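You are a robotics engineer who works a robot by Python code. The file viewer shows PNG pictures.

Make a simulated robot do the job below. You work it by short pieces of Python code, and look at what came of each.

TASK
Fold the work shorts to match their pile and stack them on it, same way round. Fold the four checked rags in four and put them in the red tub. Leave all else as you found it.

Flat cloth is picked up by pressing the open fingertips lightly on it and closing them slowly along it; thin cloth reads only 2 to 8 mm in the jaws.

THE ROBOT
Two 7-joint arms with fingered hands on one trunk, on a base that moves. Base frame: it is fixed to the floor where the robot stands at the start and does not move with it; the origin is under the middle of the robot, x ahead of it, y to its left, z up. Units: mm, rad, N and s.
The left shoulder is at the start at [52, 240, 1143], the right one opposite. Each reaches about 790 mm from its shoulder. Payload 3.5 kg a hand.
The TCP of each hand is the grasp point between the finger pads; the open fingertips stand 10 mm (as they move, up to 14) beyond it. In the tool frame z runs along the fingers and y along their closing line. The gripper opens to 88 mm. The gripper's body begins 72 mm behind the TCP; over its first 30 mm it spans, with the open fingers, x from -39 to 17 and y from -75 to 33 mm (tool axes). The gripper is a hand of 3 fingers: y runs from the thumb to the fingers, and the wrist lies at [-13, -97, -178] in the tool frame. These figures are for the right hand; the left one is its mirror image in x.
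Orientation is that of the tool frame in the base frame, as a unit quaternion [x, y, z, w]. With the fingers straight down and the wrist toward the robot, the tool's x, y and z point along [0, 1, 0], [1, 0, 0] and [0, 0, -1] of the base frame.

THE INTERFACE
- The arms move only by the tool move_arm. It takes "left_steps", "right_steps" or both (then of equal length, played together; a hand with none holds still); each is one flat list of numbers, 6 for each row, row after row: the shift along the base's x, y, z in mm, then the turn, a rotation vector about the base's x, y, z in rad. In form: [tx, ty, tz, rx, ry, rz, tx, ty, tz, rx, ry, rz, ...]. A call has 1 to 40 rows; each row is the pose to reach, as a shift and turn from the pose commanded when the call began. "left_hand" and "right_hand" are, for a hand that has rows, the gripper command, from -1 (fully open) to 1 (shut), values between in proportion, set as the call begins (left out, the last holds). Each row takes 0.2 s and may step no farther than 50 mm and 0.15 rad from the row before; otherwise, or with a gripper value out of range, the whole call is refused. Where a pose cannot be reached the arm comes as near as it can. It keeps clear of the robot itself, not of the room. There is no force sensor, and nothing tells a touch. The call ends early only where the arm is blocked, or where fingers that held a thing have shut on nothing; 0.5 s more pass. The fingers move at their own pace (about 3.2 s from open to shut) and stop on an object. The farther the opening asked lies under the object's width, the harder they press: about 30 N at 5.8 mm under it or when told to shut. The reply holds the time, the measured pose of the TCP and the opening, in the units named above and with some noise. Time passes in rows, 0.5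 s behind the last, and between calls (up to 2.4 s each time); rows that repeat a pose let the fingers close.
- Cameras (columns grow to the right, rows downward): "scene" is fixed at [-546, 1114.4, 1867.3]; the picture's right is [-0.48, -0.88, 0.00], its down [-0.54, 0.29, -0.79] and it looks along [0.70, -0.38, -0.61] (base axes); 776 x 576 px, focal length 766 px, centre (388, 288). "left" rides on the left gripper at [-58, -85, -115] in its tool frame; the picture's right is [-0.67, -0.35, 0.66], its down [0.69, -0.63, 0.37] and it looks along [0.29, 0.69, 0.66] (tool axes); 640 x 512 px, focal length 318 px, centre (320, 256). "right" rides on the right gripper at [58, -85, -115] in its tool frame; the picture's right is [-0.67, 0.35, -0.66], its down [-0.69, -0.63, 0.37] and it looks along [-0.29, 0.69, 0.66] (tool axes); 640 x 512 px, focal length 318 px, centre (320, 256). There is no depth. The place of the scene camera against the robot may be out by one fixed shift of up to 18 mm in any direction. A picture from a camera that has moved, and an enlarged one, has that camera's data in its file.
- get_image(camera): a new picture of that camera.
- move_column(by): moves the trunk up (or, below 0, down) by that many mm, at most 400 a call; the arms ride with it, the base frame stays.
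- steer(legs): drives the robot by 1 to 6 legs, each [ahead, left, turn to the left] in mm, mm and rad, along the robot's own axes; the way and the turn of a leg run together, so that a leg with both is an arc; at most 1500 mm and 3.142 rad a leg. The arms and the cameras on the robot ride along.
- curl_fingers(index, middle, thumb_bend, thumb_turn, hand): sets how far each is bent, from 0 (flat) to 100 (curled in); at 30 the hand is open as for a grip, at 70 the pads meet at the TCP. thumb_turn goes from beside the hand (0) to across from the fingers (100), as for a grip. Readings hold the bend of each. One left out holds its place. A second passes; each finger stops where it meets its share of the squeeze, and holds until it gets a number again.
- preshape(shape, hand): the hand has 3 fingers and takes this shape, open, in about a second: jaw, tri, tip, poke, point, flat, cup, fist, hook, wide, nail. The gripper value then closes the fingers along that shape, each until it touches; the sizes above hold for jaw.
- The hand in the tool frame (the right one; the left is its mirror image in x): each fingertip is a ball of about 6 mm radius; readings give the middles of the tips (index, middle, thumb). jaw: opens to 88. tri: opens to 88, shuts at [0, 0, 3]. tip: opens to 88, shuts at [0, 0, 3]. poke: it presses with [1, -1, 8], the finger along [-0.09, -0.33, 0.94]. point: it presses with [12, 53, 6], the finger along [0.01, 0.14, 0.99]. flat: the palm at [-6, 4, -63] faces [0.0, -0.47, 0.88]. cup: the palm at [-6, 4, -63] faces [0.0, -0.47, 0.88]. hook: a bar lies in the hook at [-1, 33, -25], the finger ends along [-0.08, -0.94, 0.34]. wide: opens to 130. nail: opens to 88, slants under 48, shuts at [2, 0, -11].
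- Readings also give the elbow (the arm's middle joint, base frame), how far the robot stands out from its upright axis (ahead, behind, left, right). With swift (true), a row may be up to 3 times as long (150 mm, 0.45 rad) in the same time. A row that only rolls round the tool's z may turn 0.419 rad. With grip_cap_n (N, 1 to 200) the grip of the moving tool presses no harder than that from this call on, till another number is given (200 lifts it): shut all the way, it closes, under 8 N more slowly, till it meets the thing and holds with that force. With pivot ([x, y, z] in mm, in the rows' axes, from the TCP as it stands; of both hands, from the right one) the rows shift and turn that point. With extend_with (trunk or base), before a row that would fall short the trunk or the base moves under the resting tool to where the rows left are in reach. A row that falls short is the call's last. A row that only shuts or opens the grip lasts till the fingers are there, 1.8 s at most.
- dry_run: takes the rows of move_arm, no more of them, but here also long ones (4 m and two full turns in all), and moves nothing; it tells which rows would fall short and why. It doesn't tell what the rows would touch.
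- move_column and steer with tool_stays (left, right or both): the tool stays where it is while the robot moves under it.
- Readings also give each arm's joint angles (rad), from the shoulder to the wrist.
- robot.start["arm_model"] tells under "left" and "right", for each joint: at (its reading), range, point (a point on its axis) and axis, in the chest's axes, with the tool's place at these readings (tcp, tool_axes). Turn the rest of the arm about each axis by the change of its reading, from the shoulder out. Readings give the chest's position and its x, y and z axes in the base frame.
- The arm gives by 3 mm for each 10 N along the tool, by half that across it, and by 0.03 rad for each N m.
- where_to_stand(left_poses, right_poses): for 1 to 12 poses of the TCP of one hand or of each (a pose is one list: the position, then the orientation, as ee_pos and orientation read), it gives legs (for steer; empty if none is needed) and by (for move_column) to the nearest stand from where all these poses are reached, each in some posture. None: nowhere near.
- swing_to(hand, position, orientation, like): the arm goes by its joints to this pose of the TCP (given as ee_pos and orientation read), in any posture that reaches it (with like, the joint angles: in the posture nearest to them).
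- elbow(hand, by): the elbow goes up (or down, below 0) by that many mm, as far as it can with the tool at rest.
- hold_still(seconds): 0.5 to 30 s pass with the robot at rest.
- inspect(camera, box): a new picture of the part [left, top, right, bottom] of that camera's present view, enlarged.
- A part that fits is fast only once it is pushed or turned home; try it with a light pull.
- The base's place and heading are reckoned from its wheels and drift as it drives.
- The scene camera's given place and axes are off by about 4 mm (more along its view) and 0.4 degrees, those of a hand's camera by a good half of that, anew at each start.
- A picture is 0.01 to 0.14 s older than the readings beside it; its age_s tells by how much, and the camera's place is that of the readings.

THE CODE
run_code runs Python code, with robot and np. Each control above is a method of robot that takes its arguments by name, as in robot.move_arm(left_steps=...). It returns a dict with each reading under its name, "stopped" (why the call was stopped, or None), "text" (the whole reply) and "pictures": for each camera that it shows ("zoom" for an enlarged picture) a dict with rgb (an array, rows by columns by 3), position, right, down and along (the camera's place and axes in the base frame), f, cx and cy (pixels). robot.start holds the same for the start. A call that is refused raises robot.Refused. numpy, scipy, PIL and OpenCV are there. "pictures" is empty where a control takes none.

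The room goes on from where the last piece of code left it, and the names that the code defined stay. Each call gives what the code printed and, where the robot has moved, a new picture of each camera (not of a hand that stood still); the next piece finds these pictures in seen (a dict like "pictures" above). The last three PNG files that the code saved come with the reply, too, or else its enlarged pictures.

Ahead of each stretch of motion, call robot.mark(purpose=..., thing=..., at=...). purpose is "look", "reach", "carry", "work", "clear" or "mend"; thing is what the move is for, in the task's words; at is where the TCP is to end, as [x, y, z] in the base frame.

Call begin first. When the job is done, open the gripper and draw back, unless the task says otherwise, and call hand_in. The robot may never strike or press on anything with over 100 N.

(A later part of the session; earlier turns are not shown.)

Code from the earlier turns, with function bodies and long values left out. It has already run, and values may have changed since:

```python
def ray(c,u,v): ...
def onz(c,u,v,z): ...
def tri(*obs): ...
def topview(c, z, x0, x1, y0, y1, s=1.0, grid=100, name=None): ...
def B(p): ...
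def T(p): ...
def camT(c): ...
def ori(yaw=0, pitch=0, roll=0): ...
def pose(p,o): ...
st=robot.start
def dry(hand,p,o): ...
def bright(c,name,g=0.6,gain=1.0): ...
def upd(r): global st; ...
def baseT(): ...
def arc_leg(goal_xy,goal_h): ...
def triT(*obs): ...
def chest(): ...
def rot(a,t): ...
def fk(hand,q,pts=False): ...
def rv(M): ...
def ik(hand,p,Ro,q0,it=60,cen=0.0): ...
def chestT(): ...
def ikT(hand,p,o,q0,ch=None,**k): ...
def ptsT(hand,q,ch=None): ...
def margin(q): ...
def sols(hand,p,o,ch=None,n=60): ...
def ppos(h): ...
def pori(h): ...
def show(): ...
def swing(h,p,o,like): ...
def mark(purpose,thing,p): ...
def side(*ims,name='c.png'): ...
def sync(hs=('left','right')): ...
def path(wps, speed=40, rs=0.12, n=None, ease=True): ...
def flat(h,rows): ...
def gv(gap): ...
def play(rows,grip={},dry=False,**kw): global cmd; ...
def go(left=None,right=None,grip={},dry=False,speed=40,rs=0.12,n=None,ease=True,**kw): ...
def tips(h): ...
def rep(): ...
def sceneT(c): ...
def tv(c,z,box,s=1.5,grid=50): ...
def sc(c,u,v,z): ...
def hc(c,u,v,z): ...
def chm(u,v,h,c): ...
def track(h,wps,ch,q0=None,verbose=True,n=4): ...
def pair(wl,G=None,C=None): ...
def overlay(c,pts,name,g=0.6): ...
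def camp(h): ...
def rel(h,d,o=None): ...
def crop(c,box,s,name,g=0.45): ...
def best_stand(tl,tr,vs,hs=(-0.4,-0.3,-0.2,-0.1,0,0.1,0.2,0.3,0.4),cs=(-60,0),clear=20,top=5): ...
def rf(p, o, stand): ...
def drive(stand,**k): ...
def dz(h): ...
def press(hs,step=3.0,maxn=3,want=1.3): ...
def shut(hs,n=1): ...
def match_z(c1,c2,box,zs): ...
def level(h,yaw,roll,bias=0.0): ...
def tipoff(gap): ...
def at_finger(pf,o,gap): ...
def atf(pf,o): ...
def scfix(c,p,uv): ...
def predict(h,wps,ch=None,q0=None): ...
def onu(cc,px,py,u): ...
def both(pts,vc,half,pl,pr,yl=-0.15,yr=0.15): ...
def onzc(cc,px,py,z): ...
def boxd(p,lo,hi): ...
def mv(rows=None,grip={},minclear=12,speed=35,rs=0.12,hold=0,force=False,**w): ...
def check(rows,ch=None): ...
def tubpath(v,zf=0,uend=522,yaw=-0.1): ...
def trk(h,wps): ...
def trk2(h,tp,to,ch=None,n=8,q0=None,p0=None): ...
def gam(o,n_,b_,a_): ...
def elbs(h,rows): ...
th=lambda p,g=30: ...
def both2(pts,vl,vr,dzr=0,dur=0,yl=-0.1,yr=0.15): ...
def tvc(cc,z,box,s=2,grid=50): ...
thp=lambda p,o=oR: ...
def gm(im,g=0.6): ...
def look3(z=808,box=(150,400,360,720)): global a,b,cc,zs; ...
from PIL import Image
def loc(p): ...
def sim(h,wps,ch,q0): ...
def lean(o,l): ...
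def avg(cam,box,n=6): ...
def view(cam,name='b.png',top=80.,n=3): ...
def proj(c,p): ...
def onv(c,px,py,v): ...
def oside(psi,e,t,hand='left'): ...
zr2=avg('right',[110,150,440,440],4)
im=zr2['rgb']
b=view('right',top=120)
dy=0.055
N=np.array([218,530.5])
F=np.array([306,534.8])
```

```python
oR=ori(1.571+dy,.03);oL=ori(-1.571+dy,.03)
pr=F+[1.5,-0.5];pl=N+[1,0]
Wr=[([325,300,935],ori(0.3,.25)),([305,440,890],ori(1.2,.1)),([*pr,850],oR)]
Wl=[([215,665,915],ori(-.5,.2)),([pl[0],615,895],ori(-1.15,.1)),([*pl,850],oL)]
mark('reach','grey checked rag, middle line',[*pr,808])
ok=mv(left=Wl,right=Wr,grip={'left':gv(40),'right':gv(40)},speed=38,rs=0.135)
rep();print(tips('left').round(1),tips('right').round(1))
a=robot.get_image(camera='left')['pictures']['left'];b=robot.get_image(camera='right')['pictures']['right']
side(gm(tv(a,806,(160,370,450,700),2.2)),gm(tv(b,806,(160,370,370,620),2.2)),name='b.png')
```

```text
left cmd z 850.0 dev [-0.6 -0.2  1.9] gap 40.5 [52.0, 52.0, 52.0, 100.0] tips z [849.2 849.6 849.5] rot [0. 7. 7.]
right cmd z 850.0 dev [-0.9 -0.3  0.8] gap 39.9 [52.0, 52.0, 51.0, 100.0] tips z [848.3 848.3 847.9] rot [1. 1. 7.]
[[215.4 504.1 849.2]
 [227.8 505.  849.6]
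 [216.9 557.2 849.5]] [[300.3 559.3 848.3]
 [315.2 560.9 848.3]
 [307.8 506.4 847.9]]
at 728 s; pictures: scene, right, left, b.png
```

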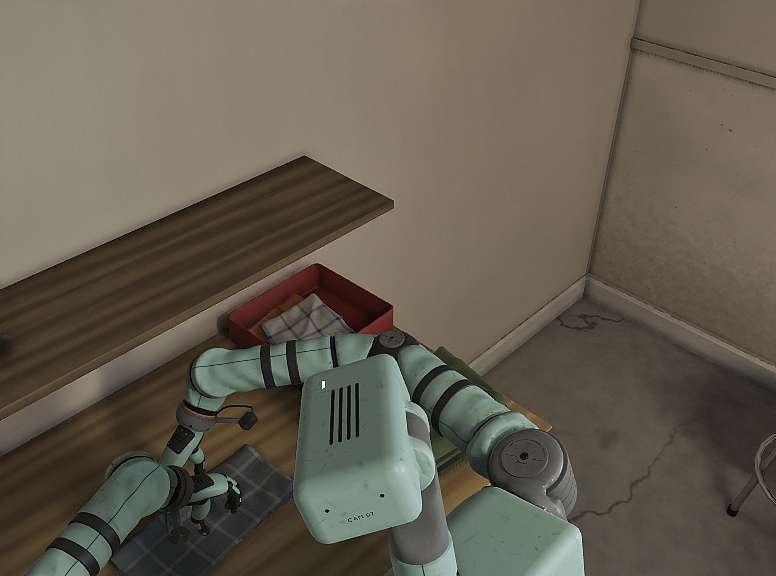

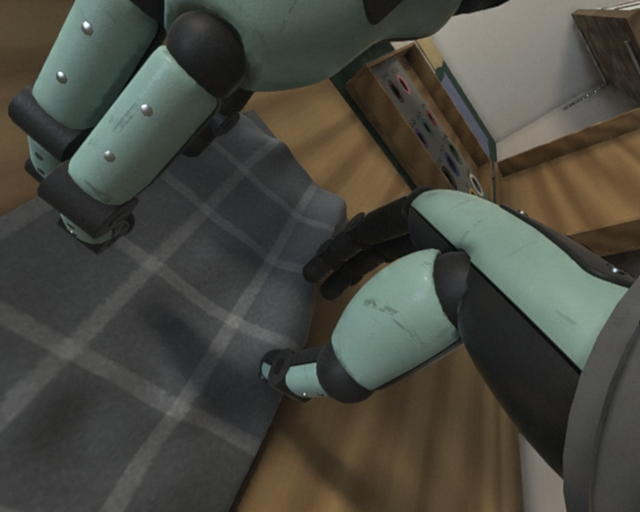

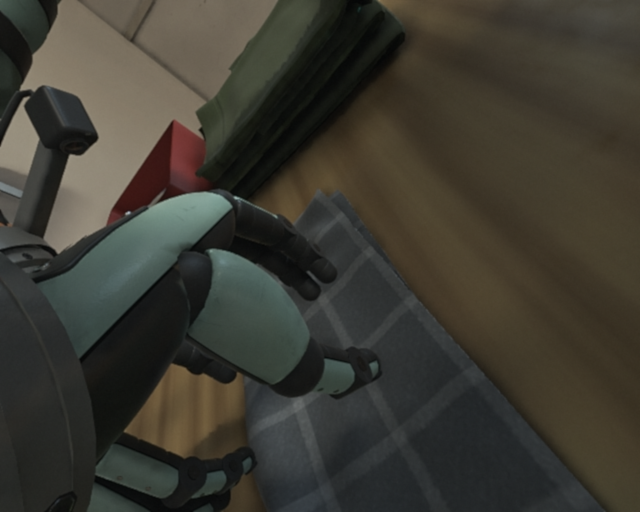

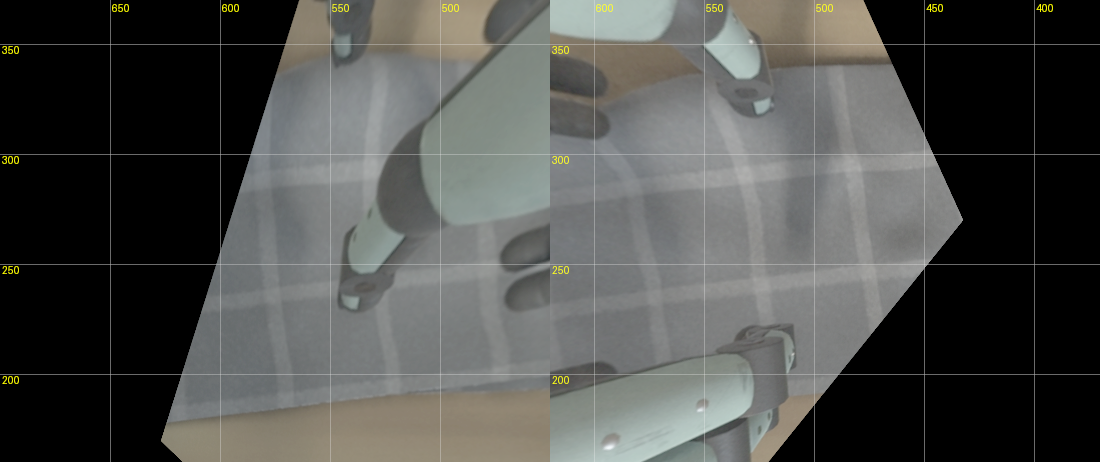

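```python
ok=mv(left=[([*pl,807],oL)],right=[([*pr,808],oR)],speed=16)
rep()
shut(['left','right'],n=1)
rep();print(np.array(st['left_fingertips']),np.array(st['right_fingertips']))
zs=robot.inspect(camera='scene',box=[100,420,320,576])['pictures']['zoom'];bright(zs,'c.png',0.5)
a=robot.get_image(camera='left')['pictures']['left'];bright(a,'a.png',0.5)
b=robot.get_image(camera='right')['pictures']['right'];bright(b,'b.png',0.5)
```

```text
dev left [-1.7  0.3  4.4]
dev right [-1.9 -0.1  3.5]
left cmd z 807.0 dev [-1.7  0.3  4.4] gap 40.8 [52.0, 52.0, 51.0, 100.0] tips z [808.6 809.1 808.6] rot [2. 5. 7.]
right cmd z 808.0 dev [-1.9 -0.1  3.5] gap 40.2 [52.0, 52.0, 50.0, 100.0] tips z [808.9 809.  809.5] rot [-2. -3.  6.]
dev left [-0.9  0.3  3.9]
dev right [-1.8  0.5  3.2]
left cmd z 807.0 dev [-0.9  0.3  3.9] gap 0.0 [71.0, 72.0, 65.0, 100.0] tips z [808.  808.4 808.2] rot [0. 5. 7.]
right cmd z 808.0 dev [-1.8  0.5  3.2] gap 0.0 [72.0, 73.0, 63.0, 100.0] tips z [808.8 810.4 808.3] rot [-1.  1.  7.]
[[ -5.    0.6   2.9]
 [  9.2  -2.8   2.4]
 [ -0.4 -12.    2.3]] [[  4.6  -3.3   2.3]
 [ -8.8  -4.9   0.7]
 [ -0.1 -12.5   2.5]]
at 732 s; pictures: scene, right, left, c.png, a.png, b.png
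```

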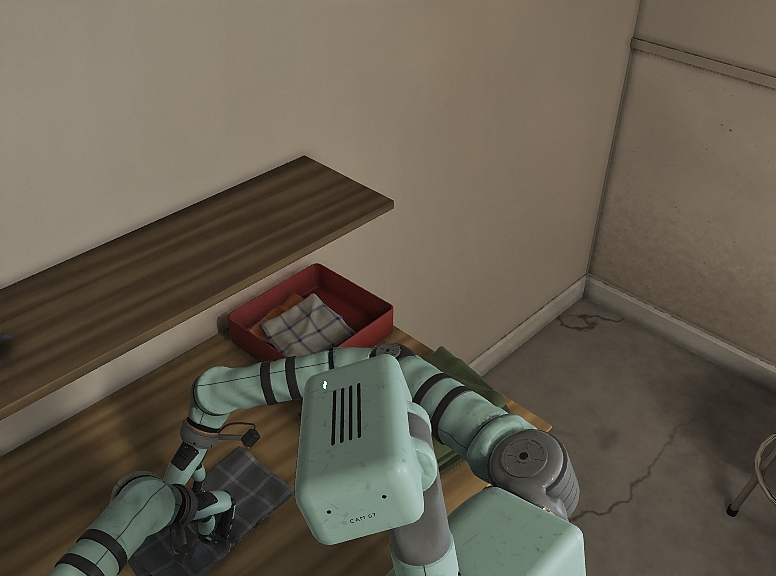

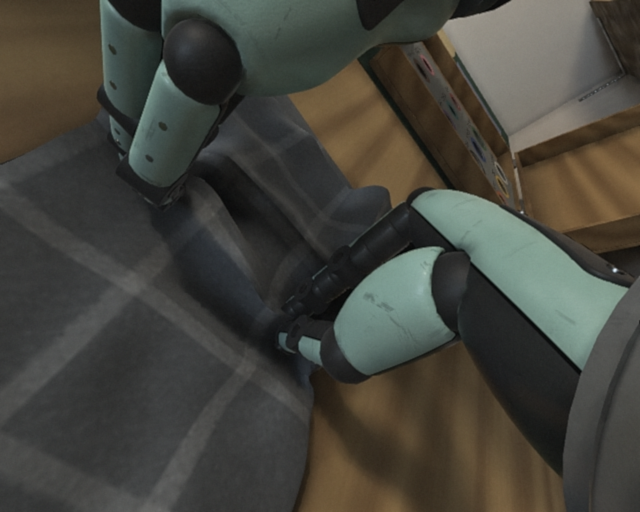

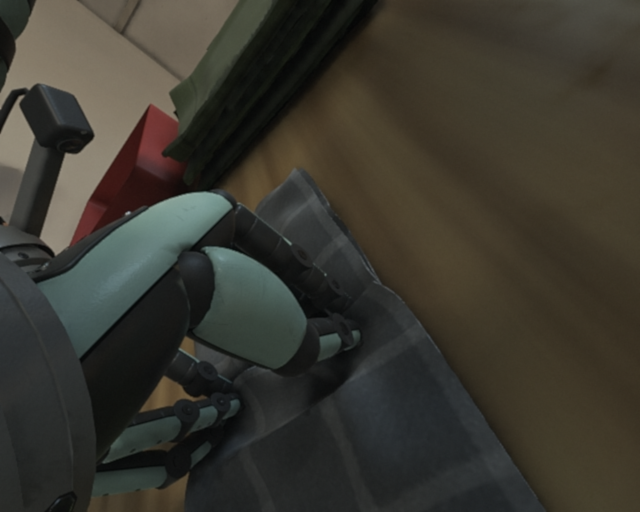

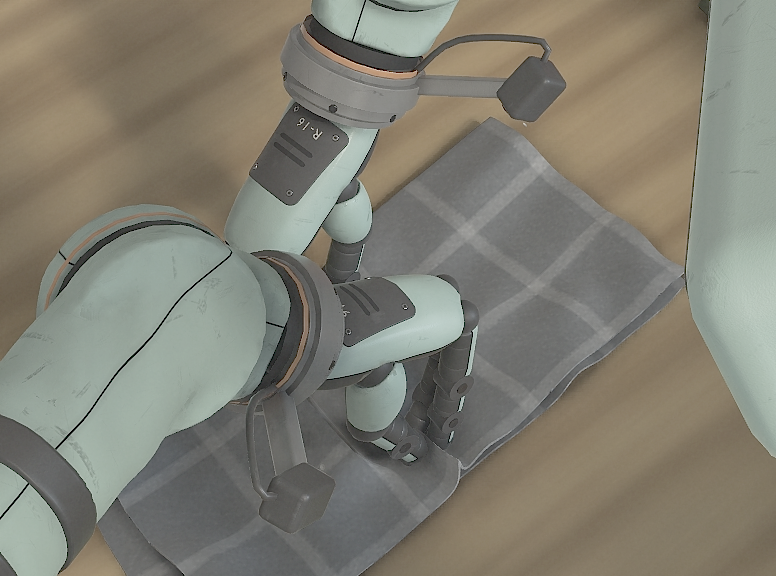

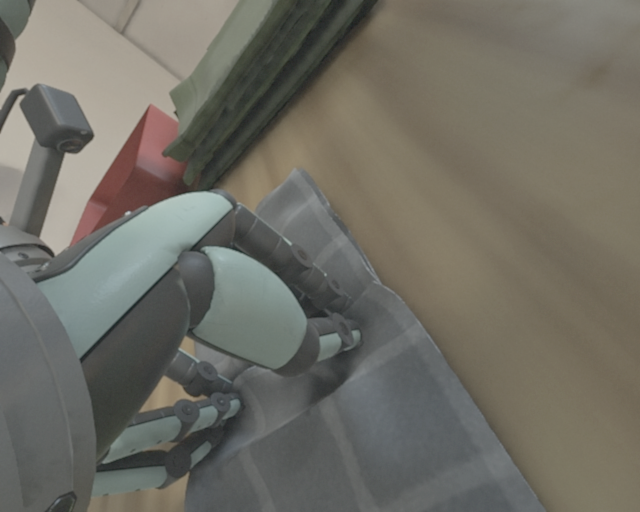

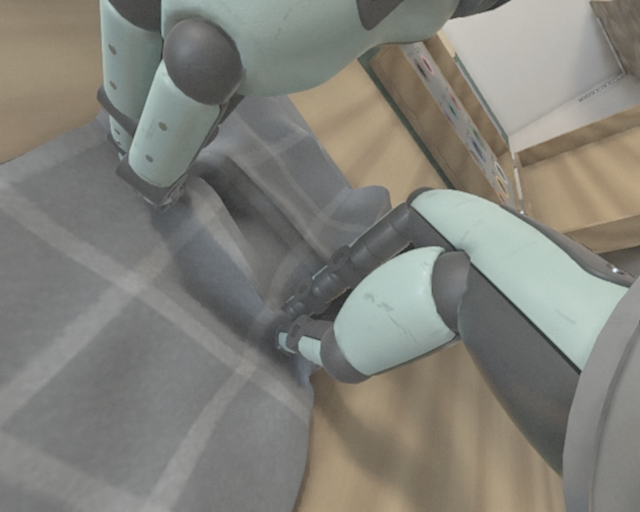

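```python
def two(pts):return dict(left=[([pl[0]+du,pl[1]+dv,z],oL) for du,dv,z in pts],right=[([pr[0]+du,pr[1]+dv,z],oR) for du,dv,z in pts])
mark('work','grey checked rag',[pr[0]-25,pr[1],955])
ok=mv(**two([(-3,0,860),(-25,5,955)]),speed=22)
rep();print(np.array(st['left_fingertips']),np.array(st['right_fingertips']))
zs=robot.inspect(camera='scene',box=[100,400,330,576])['pictures']['zoom'];bright(zs,'c.png',0.5)
a=robot.get_image(camera='left')['pictures']['left'];bright(a,'a.png',0.5)
b=robot.get_image(camera='right')['pictures']['right'];bright(b,'b.png',0.5)
```

```text
[(58, 'left', 'knuckle', 'table', 0), (8, 'right', 'wrist', 'shelf', 4)] every row is in reach
left  {'left': (array([ 1.66,  0.94, -1.12,  1.84,  2.17, -1.2 ,  0.03]), array([  86.,  900., 1099.])), 'right': (array([ 1.83,  0.72, -1.33,  1.28,  2.51, -1.26, -0.44]), array([ 112.,  222., 1122.]))}
NOT MOVED
left cmd z 807.0 dev [-0.9  0.3  3.9] gap 0.0 [71.0, 72.0, 65.0, 100.0] tips z [808.  808.4 808.2] rot [0. 5. 7.]
right cmd z 808.0 dev [-1.8  0.5  3.2] gap 0.0 [72.0, 73.0, 63.0, 100.0] tips z [808.8 810.4 808.3] rot [-1.  1.  7.]
[[ -5.    0.6   2.9]
 [  9.2  -2.8   2.4]
 [ -0.4 -12.    2.3]] [[  4.6  -3.3   2.3]
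 [ -8.8  -4.9   0.7]
 [ -0.1 -12.5   2.5]]
at 732 s; pictures: scene, c.png, a.png, b.png
```

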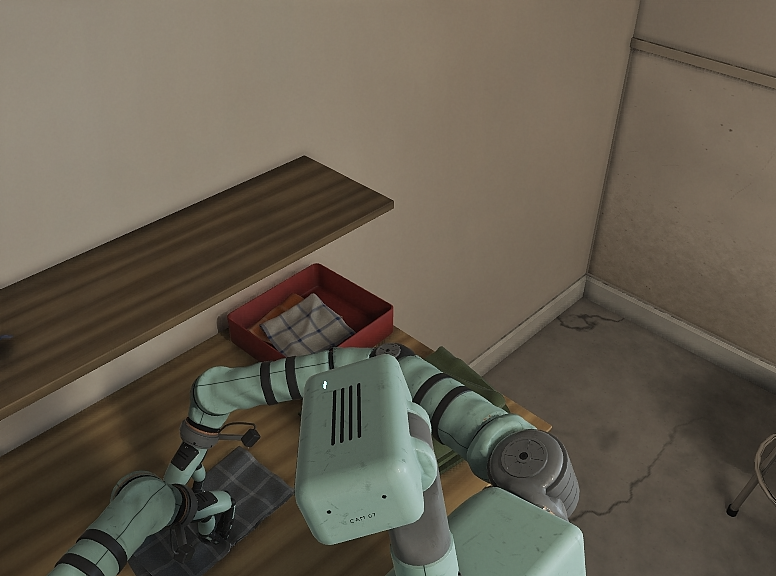

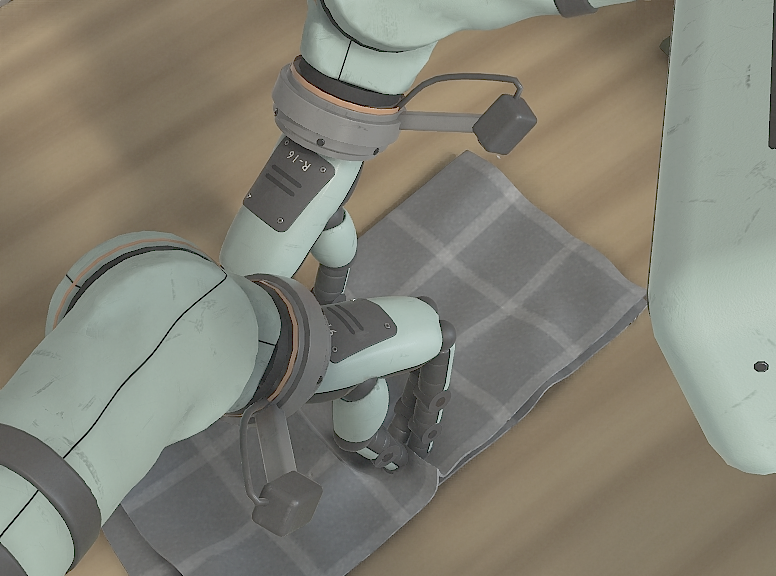

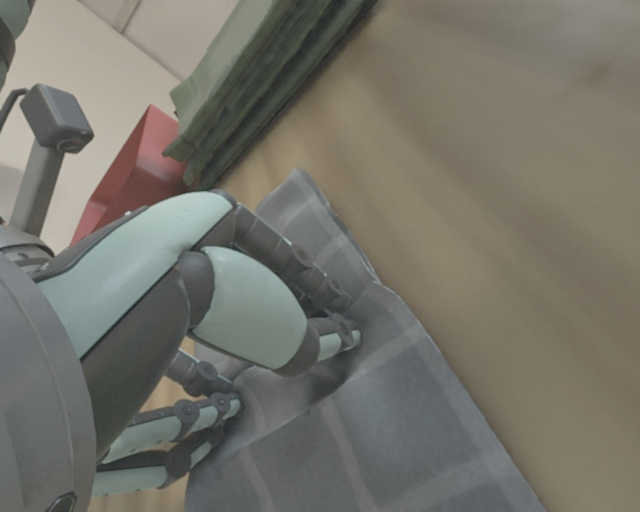

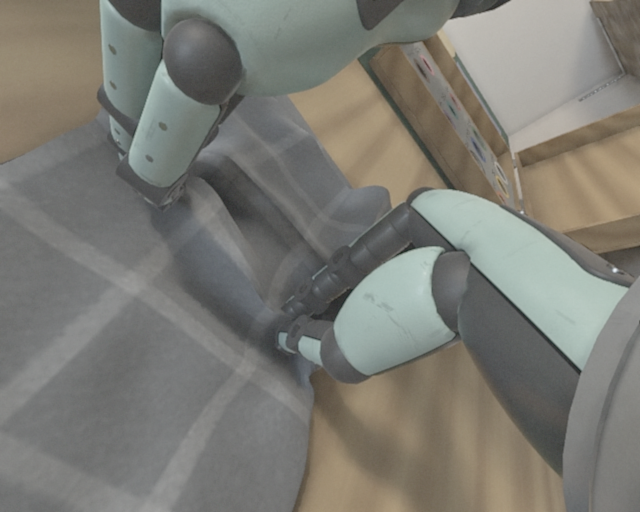

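```python
ok=mv(**two([(-14,0,855),(-32,3,905),(-42,5,955)]),speed=22)
rep();print(np.array(st['left_fingertips']),np.array(st['right_fingertips']))
zs=robot.inspect(camera='scene',box=[100,400,330,576])['pictures']['zoom'];bright(zs,'c.png',0.5)
a=robot.get_image(camera='left')['pictures']['left'];bright(a,'a.png',0.5)
b=robot.get_image(camera='right')['pictures']['right'];bright(b,'b.png',0.5)
```

```text
[(56, 'left', 'knuckle', 'table', 0), (29, 'right', 'wrist', 'shelf', 5)] every row is in reach
left  {'left': (array([ 1.66,  0.97, -1.13,  1.91,  2.14, -1.17,  0.08]), array([  83.,  906., 1102.])), 'right': (array([ 1.84,  0.76, -1.35,  1.38,  2.48, -1.21, -0.4 ]), array([ 108.,  210., 1126.]))}
left cmd z 955.0 dev [-0.3  0.2  2. ] gap 0.0 [71.0, 72.0, 65.0, 100.0] tips z [954.1 954.5 954.3] rot [-2.  5.  7.]
right cmd z 955.0 dev [-1.4  0.1  0.8] gap 0.0 [72.0, 73.0, 64.0, 100.0] tips z [953.4 954.3 952.9] rot [-1.  3.  7.]
[[ -5.    0.6   2.9]
 [  9.2  -2.8   2.4]
 [ -0.4 -12.    2.3]] [[  4.6  -3.3   2.3]
 [ -8.7  -4.9   1.3]
 [ -0.1 -12.5   2.5]]
at 736 s; pictures: scene, right, left, c.png, a.png, b.png
```

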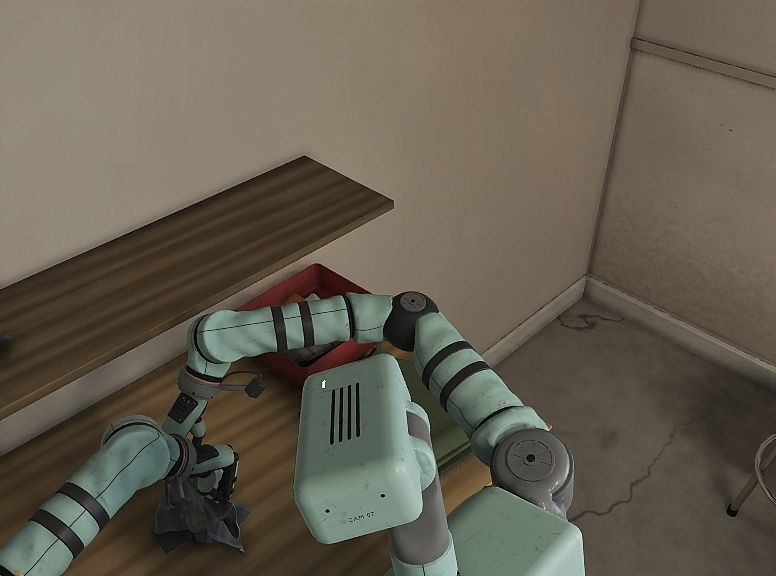

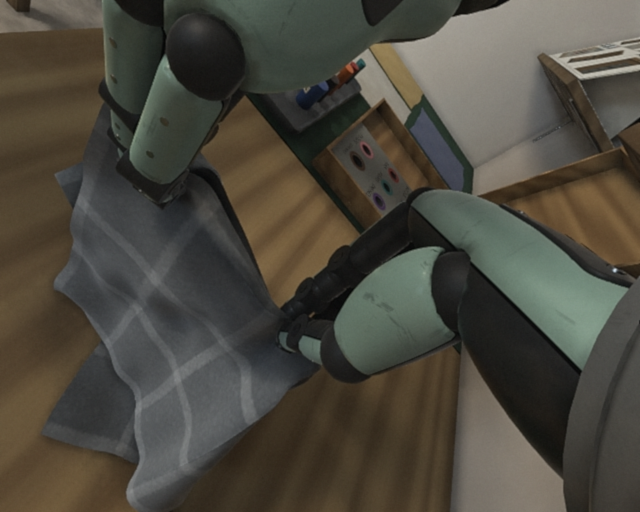

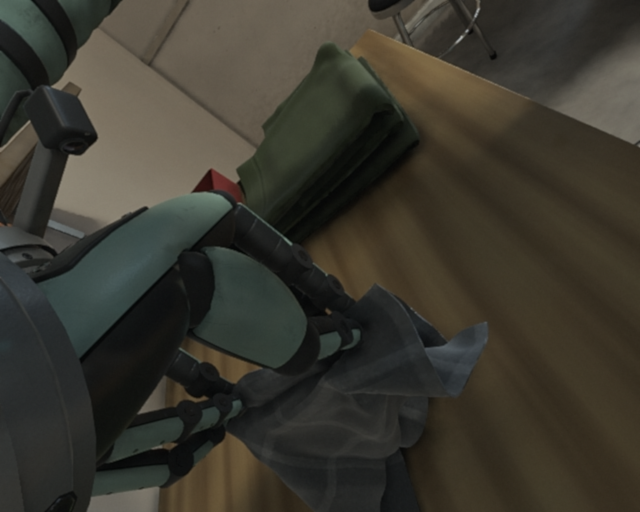

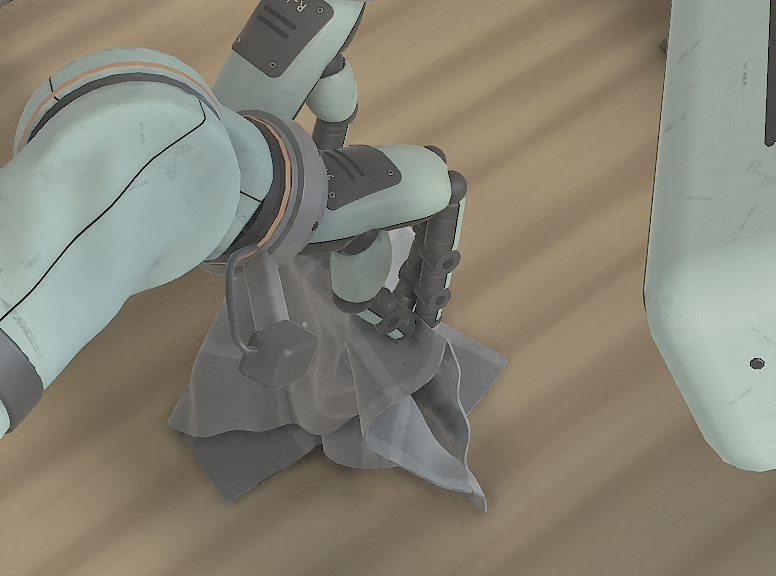

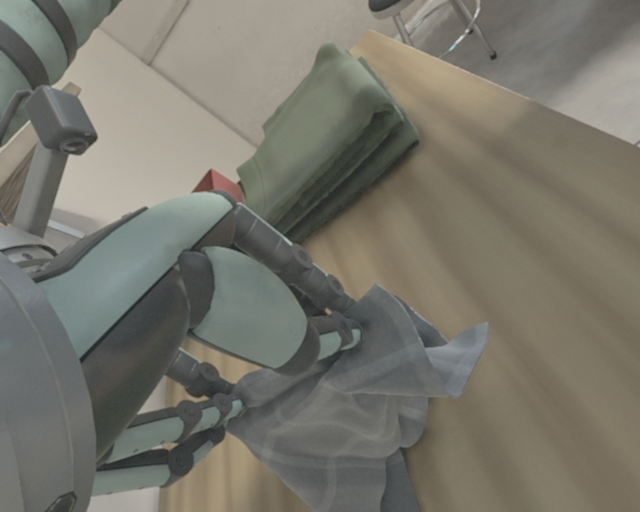

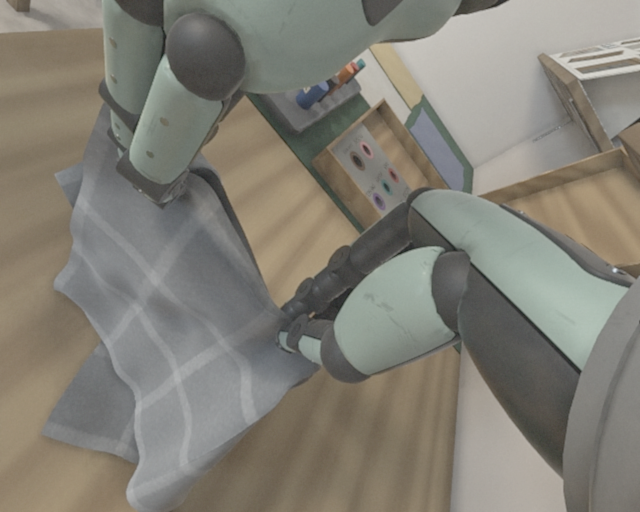

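```python
mark('mend','grey checked rag',[235,585,1200])
ok=mv(right=[([262,535,985],oR),([255,470,1010],ori(1.2,.15))],grip={'right':gv(40)},hold=6,speed=26)
if ok:
    Wl=[([185,560,1050],ori(-1.1,.08,-.15)),([215,585,1150],ori(-.5,.12,-.5)),([235,585,1205],ori(-0.05,.15,-.75))]
    Wr=[([245,400,1040],ori(.8,.2,.1)),([235,385,1085],ori(.3,.2,.45)),([232,405,1115],ori(.0,.15,.75))]
    rows=path(dict(left=Wl,right=Wr),32);print(len(rows['left']),check(rows))
    ok=mv(rows)
rep();print(np.array(st['left_fingertips']))
zs=robot.inspect(camera='scene',box=[60,300,340,576])['pictures']['zoom'];bright(zs,'c.png',0.5)
a=robot.get_image(camera='left')['pictures']['left'];bright(a,'a.png',0.5)
b=robot.get_image(camera='right')['pictures']['right'];bright(b,'b.png',0.5)
```

```text
15 ([(131, 'left', 'knuckle', 'shelf', 8), (94, 'right', 'knuckle', 'shelf', 6)], {'left': (array([ 2.16,  1.36, -1.24,  1.94,  1.92, -1.01,  1.71]), array([  -6.,  961., 1226.])), 'right': (array([ 2.19,  1.57, -1.57,  2.16,  1.66, -0.69,  1.7 ]), array([ -54.,   45., 1210.]))})
left cmd z 1205.0 dev [-0.7 -0.1  2. ] gap 0.0 [71.0, 73.0, 65.0, 100.0] tips z [1208.4 1198.  1203.5] rot [-1.  2.  1.]
right cmd z 1115.0 dev [-1.6  0.4  1.7] gap 39.6 [51.0, 52.0, 54.0, 100.0] tips z [1121.5 1112.4 1111.1] rot [-1. -1.  5.]
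[[ -5.    0.6   2.9]
 [  8.4  -4.3   3.7]
 [  0.6 -10.1   2.2]]
at 746 s; pictures: scene, right, left, c.png, a.png, b.png
```

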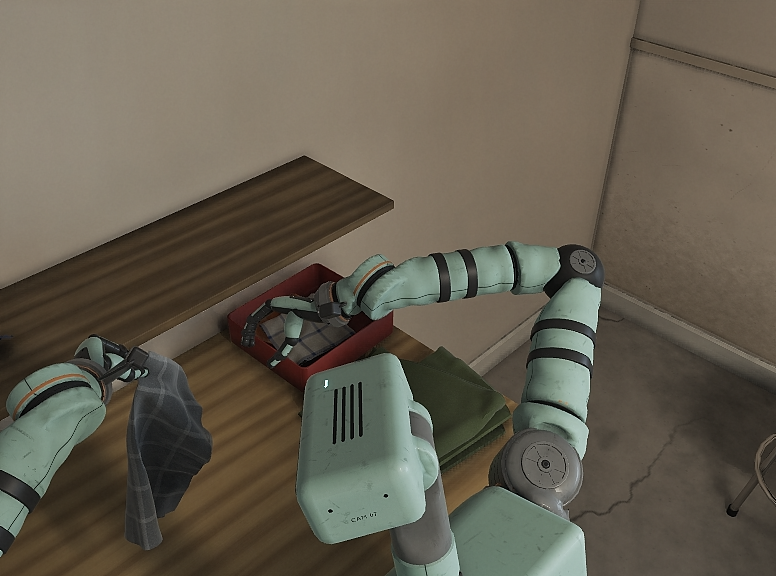

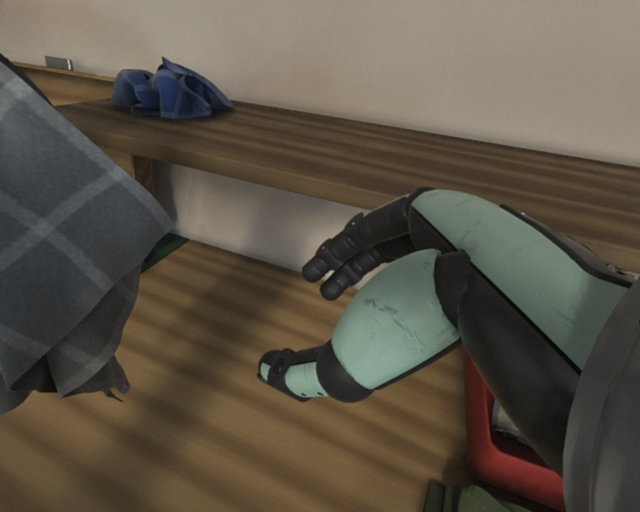

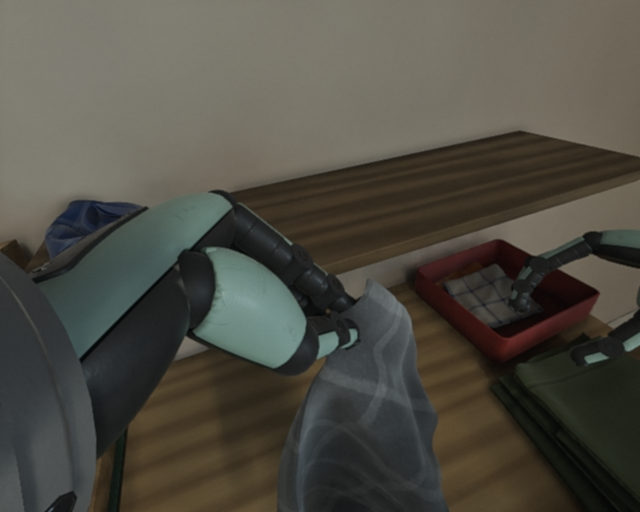

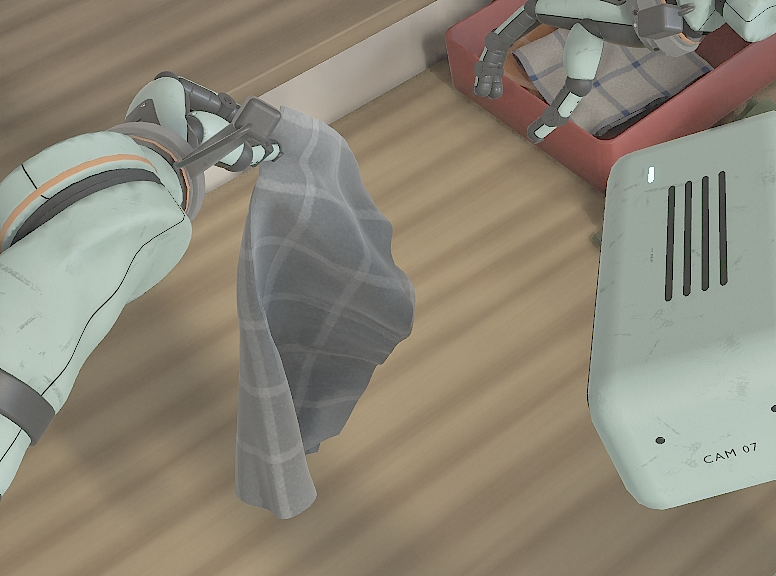

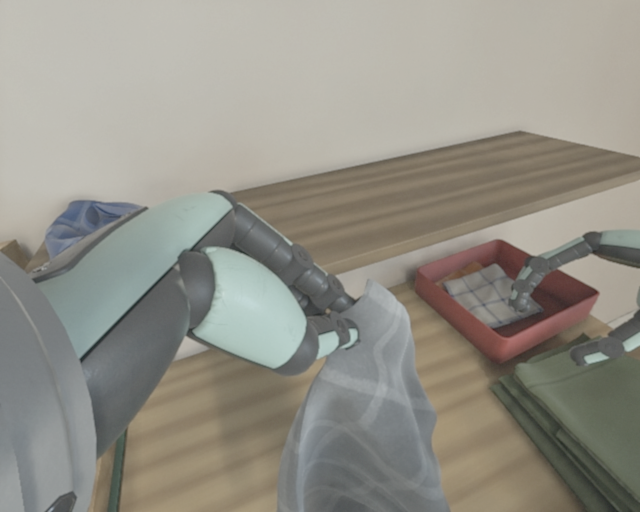

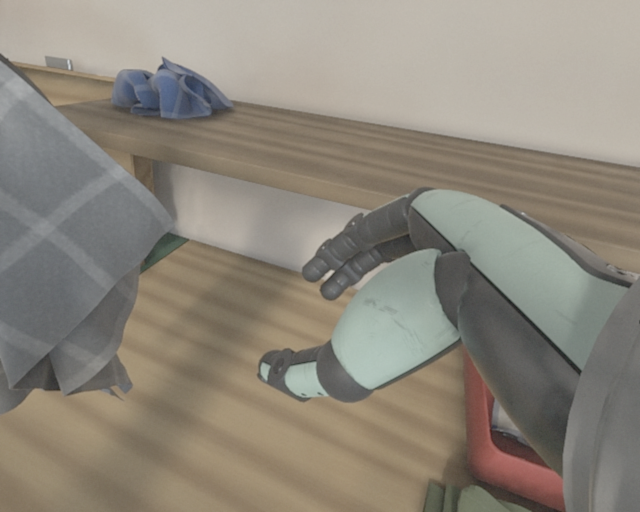

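```python
rep()
from PIL import Image
a=robot.get_image(camera='scene'); b=robot.get_image(camera='right'); c_=robot.get_image(camera='left')
cs=a['pictures']['scene']; cr=b['pictures']['right']; cl=c_['pictures']['left']
Image.fromarray(cs['rgb']).save('s.png'); Image.fromarray(cr['rgb']).save('r.png'); Image.fromarray(cl['rgb']).save('l.png')
```

```text
left cmd z 1205.0 dev [-0.7 -0.1  2. ] gap 0.0 [71.0, 73.0, 65.0, 100.0] tips z [1208.4 1198.  1203.5] rot [-1.  2.  1.]
right cmd z 1115.0 dev [-1.6  0.4  1.7] gap 39.6 [51.0, 52.0, 54.0, 100.0] tips z [1121.5 1112.4 1111.1] rot [-1. -1.  5.]
at 746 s; pictures: s.png, r.png, l.png
```

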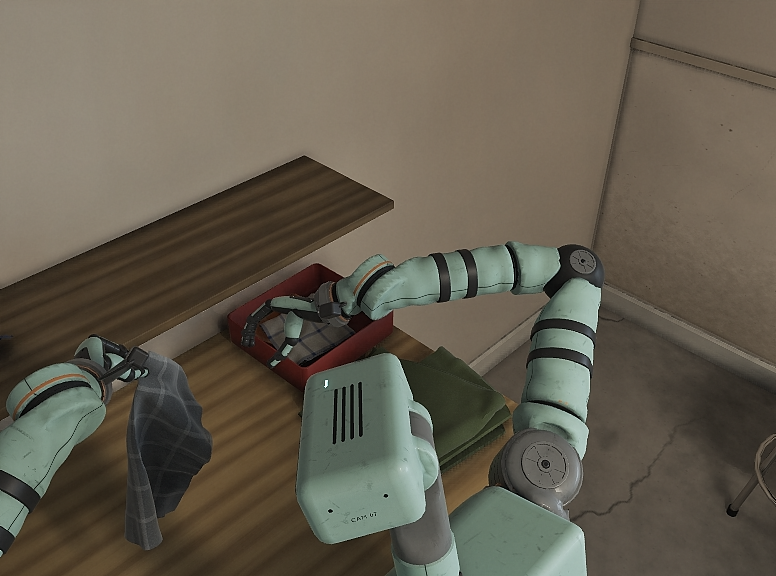

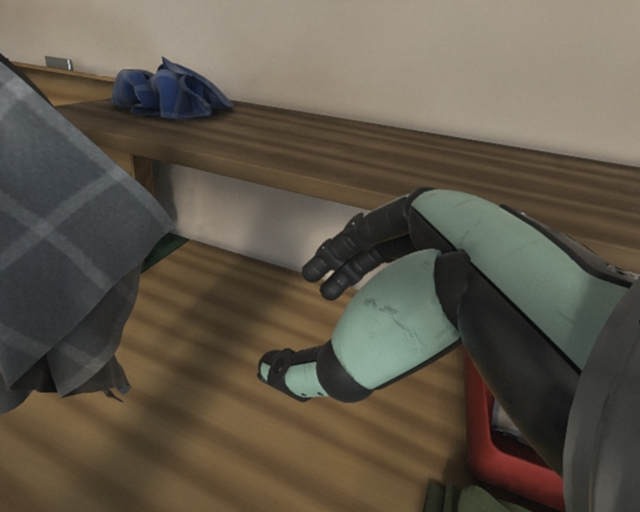

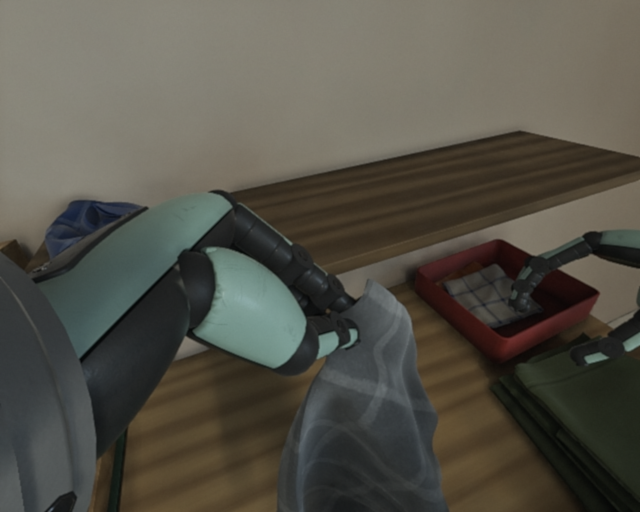

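```python
z1=robot.inspect(camera='scene',box=[70,320,270,560])['pictures']['zoom']
bright(z1,'z1.png',0.6)
z2=robot.inspect(camera='right',box=[0,40,260,440])['pictures']['zoom']
bright(z2,'z2.png',0.6)
z3=robot.inspect(camera='left',box=[240,260,500,512])['pictures']['zoom']
bright(z3,'z3.png',0.6)
```

```text
at 746 s; pictures: z1.png, z2.png, z3.png
```

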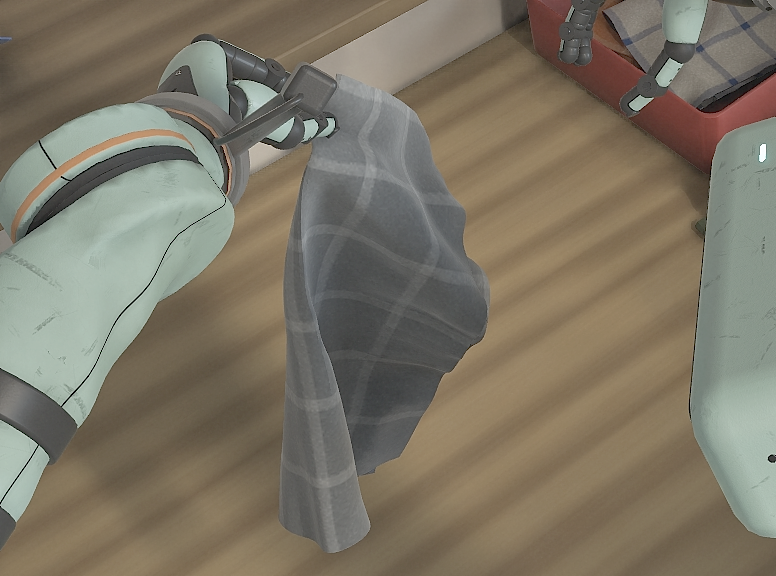

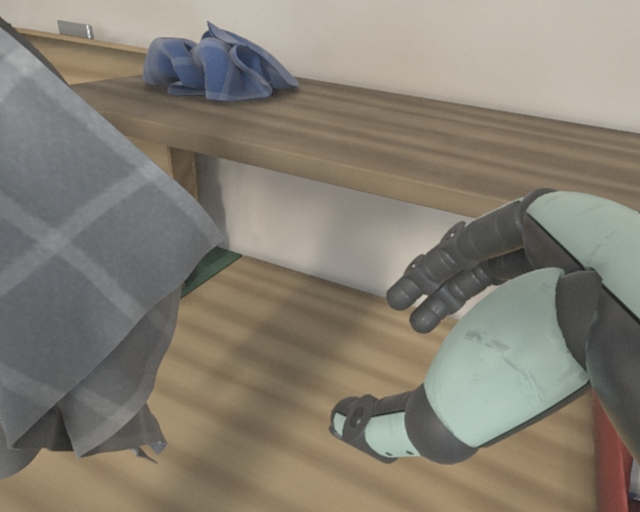

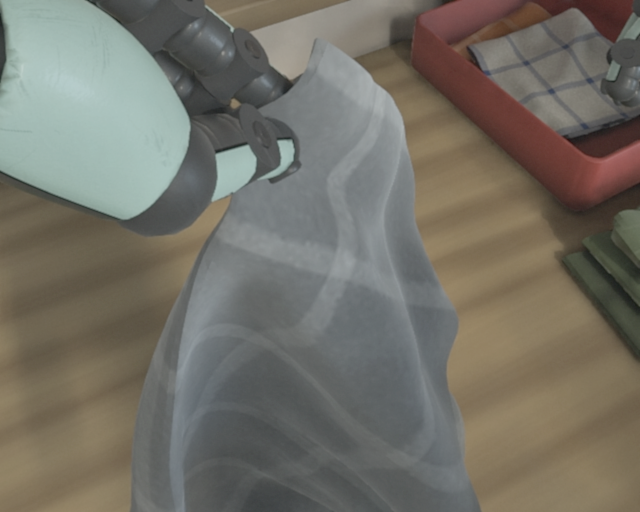

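```python
from PIL import ImageDraw
zs=avg('scene',[130,340,250,520],6); zr=avg('right',[0,100,220,420],6); zl=avg('left',[300,260,500,512],6)
def enh(c,g=0.6,lo=0,hi=160):
    return Image.fromarray((255*np.clip((c['rgb']-lo)/(hi-lo),0,1)**g).astype('u1'))
cS=sceneT(zs);cS['position']=cS['position']+np.array([2,-9,6]);cR=camT(zr);cL=camT(zl)
cr2=camT(z2)
o,d=ray(cr2,222,238)
Is=enh(zs,0.8,10,130);Il=enh(zl,0.8,10,150)
ds=ImageDraw.Draw(Is);dl=ImageDraw.Draw(Il)
for t in range(140,330,20):
    p=o+d*t;x,y=proj(cS,p);ds.ellipse([x-2,y-2,x+2,y+2],fill='red');ds.text((x+4,y),str(t),fill='yellow')
    x,y=proj(cL,p);dl.ellipse([x-2,y-2,x+2,y+2],fill='red');dl.text((x+4,y),str(t),fill='yellow')
    print(t,p.round(0), np.linalg.norm(p-ppos('left')).round(0))
Is.save('a.png');Il.save('b.png');enh(zr,0.8,10,150).save('c.png')
```

```text
140 [ 213.  459. 1160.] 136.0
160 [ 225.  472. 1150.] 127.0
180 [ 238.  484. 1141.] 121.0
200 [ 250.  497. 1131.] 117.0
220 [ 262.  510. 1122.] 117.0
240 [ 274.  522. 1112.] 120.0
260 [ 287.  535. 1103.] 127.0
280 [ 299.  548. 1093.] 136.0
300 [ 311.  560. 1084.] 147.0
320 [ 323.  573. 1075.] 160.0
at 746 s; pictures: a.png, b.png, c.png
```

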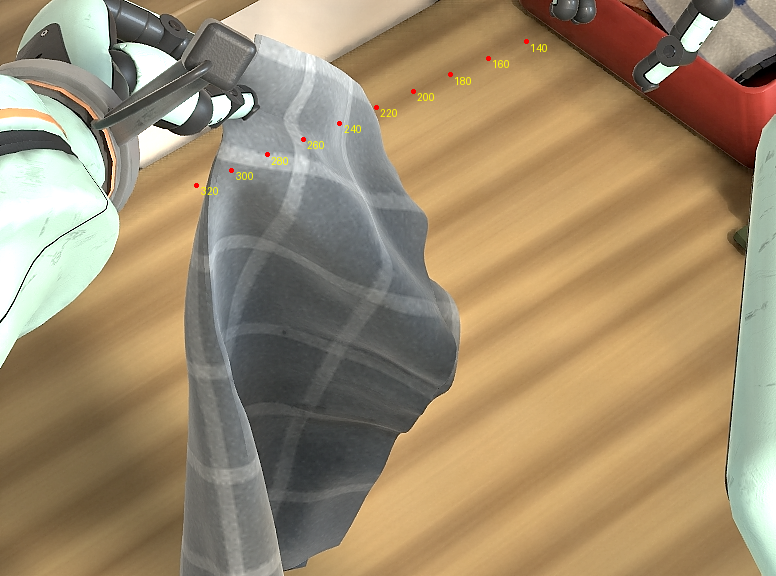

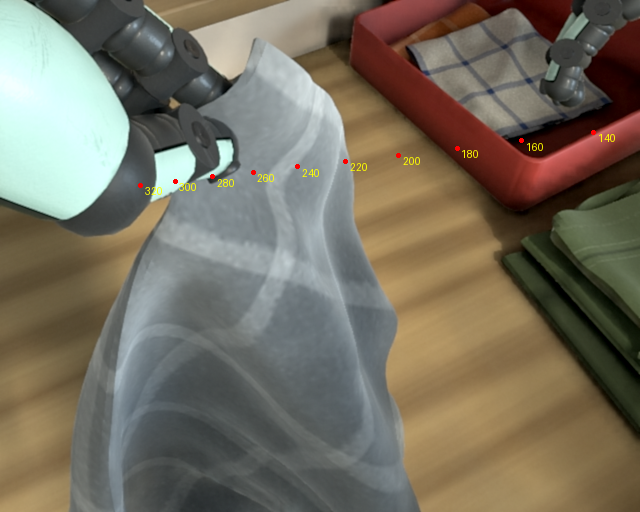

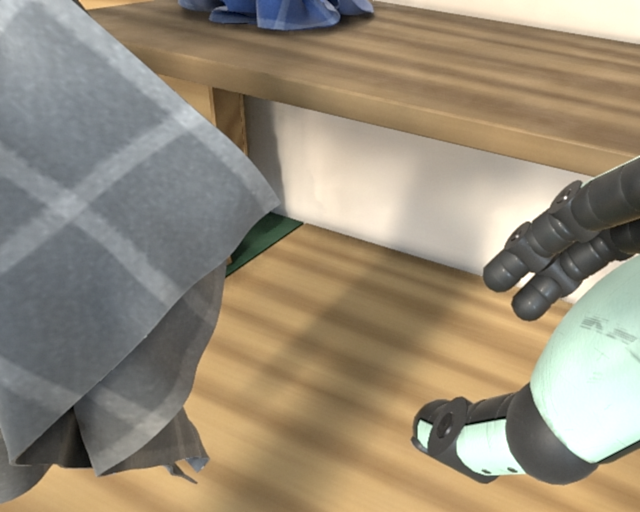

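```python
sync()
mark('work','grey checked rag',(225,595,1205))
ok=mv(left=[((225,595,1205),ori(-.65,.15,-1.0))],rs=0.09)
rep()
if ok:
    robot.hold_still(seconds=0.5)
    zs=avg('scene',[110,320,270,540],4); zr=avg('right',[0,40,300,420],4); zl=avg('left',[240,240,560,512],4)
    enh(zs,0.8,10,130).save('a.png');enh(zl,0.8,10,150).save('b.png');enh(zr,0.8,10,150).save('c.png')
```

```text
left cmd z 1205.0 dev [ 0.6  0.  -0.4] gap 0.0 [71.0, 72.0, 65.0, 100.0] tips z [1207.3 1195.6 1201.4] rot [-2.  0. -2.]
right cmd z 1116.7 dev [ 0.1 -0.3 -0.5] gap 39.6 [51.0, 52.0, 54.0, 100.0] tips z [1121.  1111.9 1110.6] rot [0. 0. 0.]
at 750 s; pictures: scene, left, a.png, b.png, c.png
```

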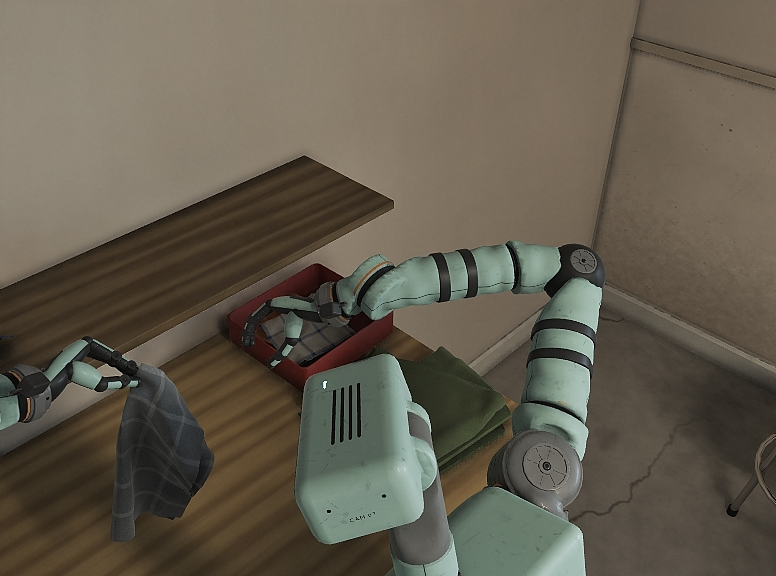

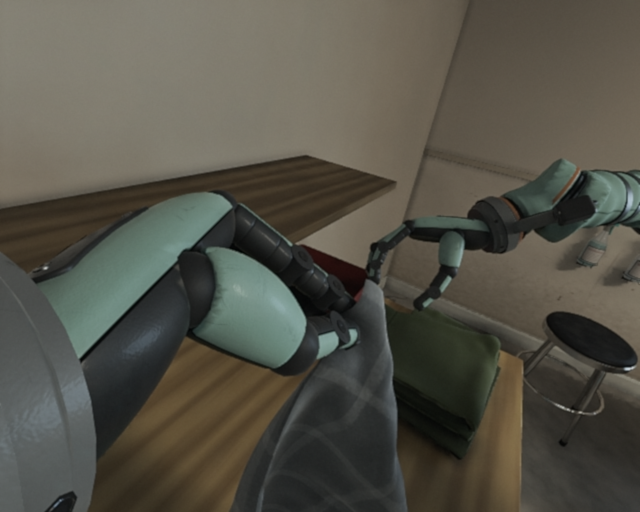

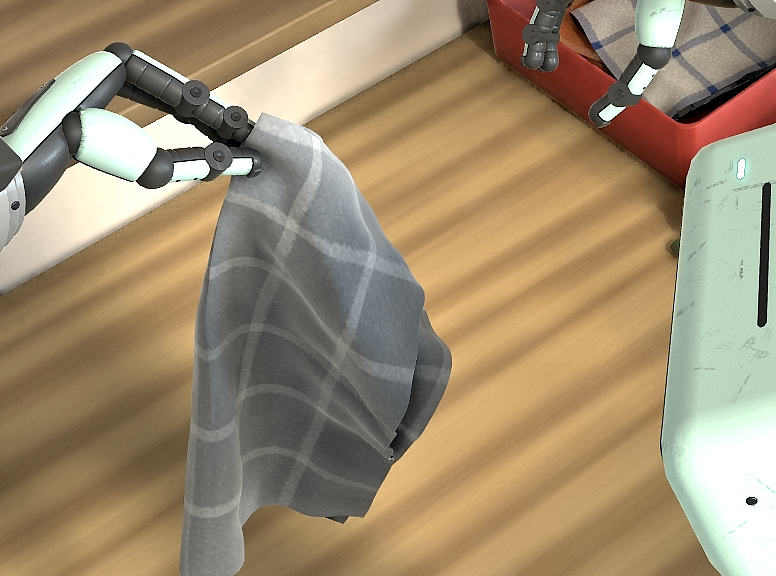

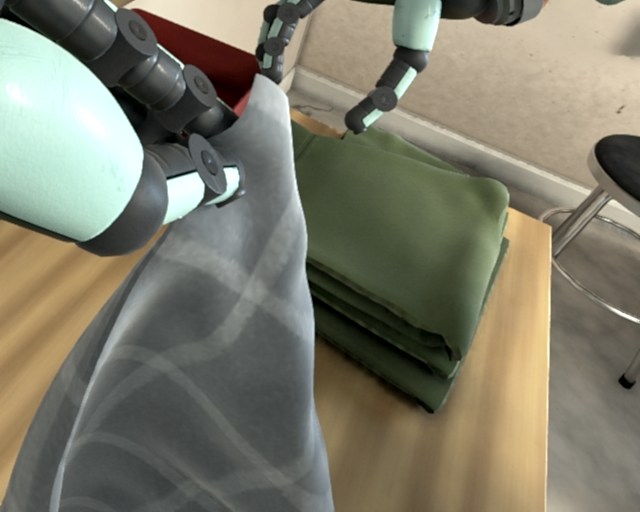

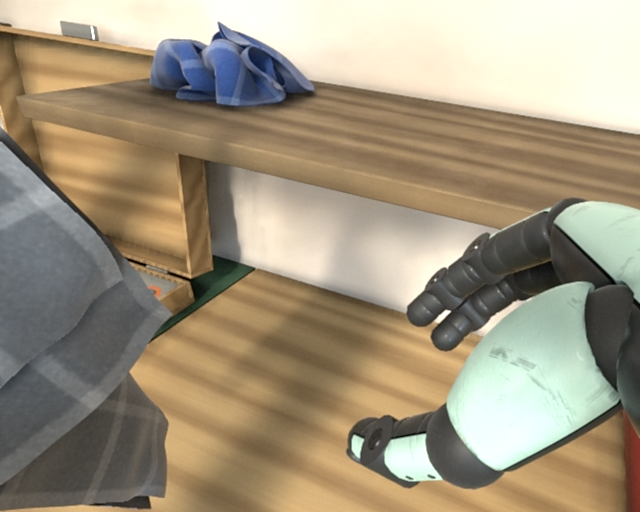

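```python
cS=sceneT(zs);cR=camT(zr);cL=camT(zl)
tp=tips('left');print(tp.round(0))
cS,e=scfix(zs,tp[2],(250,163));print(e.round(1))
top=tri((cS,262,113),(cL,256,72));print('top',top)
zr2=avg('right',[0,120,160,330],6);cR2=camT(zr2);enh(zr2,0.8,10,130).save('c.png')
Is=enh(zs,0.8,10,130);ds=ImageDraw.Draw(Is)
for (px,py),col in (((122,277),'red'),((170,315),'cyan')):
    o,d=ray(cR,px,py)
    for t in range(180,300,15):
        p=o+d*t;x,y=proj(cS,p);ds.ellipse([x-2,y-2,x+2,y+2],fill=col);ds.text((x+4,y),str(t),fill='yellow')
        print(col,t,p.round(0), np.linalg.norm(p-top[0]).round(0))
Is.save('a.png')
```

```text
[[ 223.  591. 1207.]
 [ 226.  598. 1196.]
 [ 217.  600. 1201.]]
[ 5.  -6.8  7.9]
top (array([ 216.4,  588. , 1227.2]), [0.5, 0.5])
red 180 [ 208.  505. 1139.] 121.0
red 195 [ 215.  517. 1132.] 119.0
red 210 [ 222.  528. 1125.] 119.0
red 225 [ 229.  539. 1117.] 121.0
red 240 [ 235.  551. 1110.] 124.0
red 255 [ 242.  562. 1103.] 130.0
red 270 [ 249.  573. 1096.] 136.0
red 285 [ 256.  585. 1088.] 144.0
cyan 180 [ 212.  493. 1125.] 140.0
cyan 195 [ 219.  503. 1116.] 140.0
cyan 210 [ 226.  513. 1108.] 141.0
cyan 225 [ 233.  524. 1099.] 144.0
cyan 240 [ 240.  534. 1091.] 148.0
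cyan 255 [ 247.  544. 1083.] 154.0
cyan 270 [ 254.  554. 1074.] 161.0
cyan 285 [ 261.  565. 1066.] 169.0
at 750 s; pictures: c.png, a.png
```

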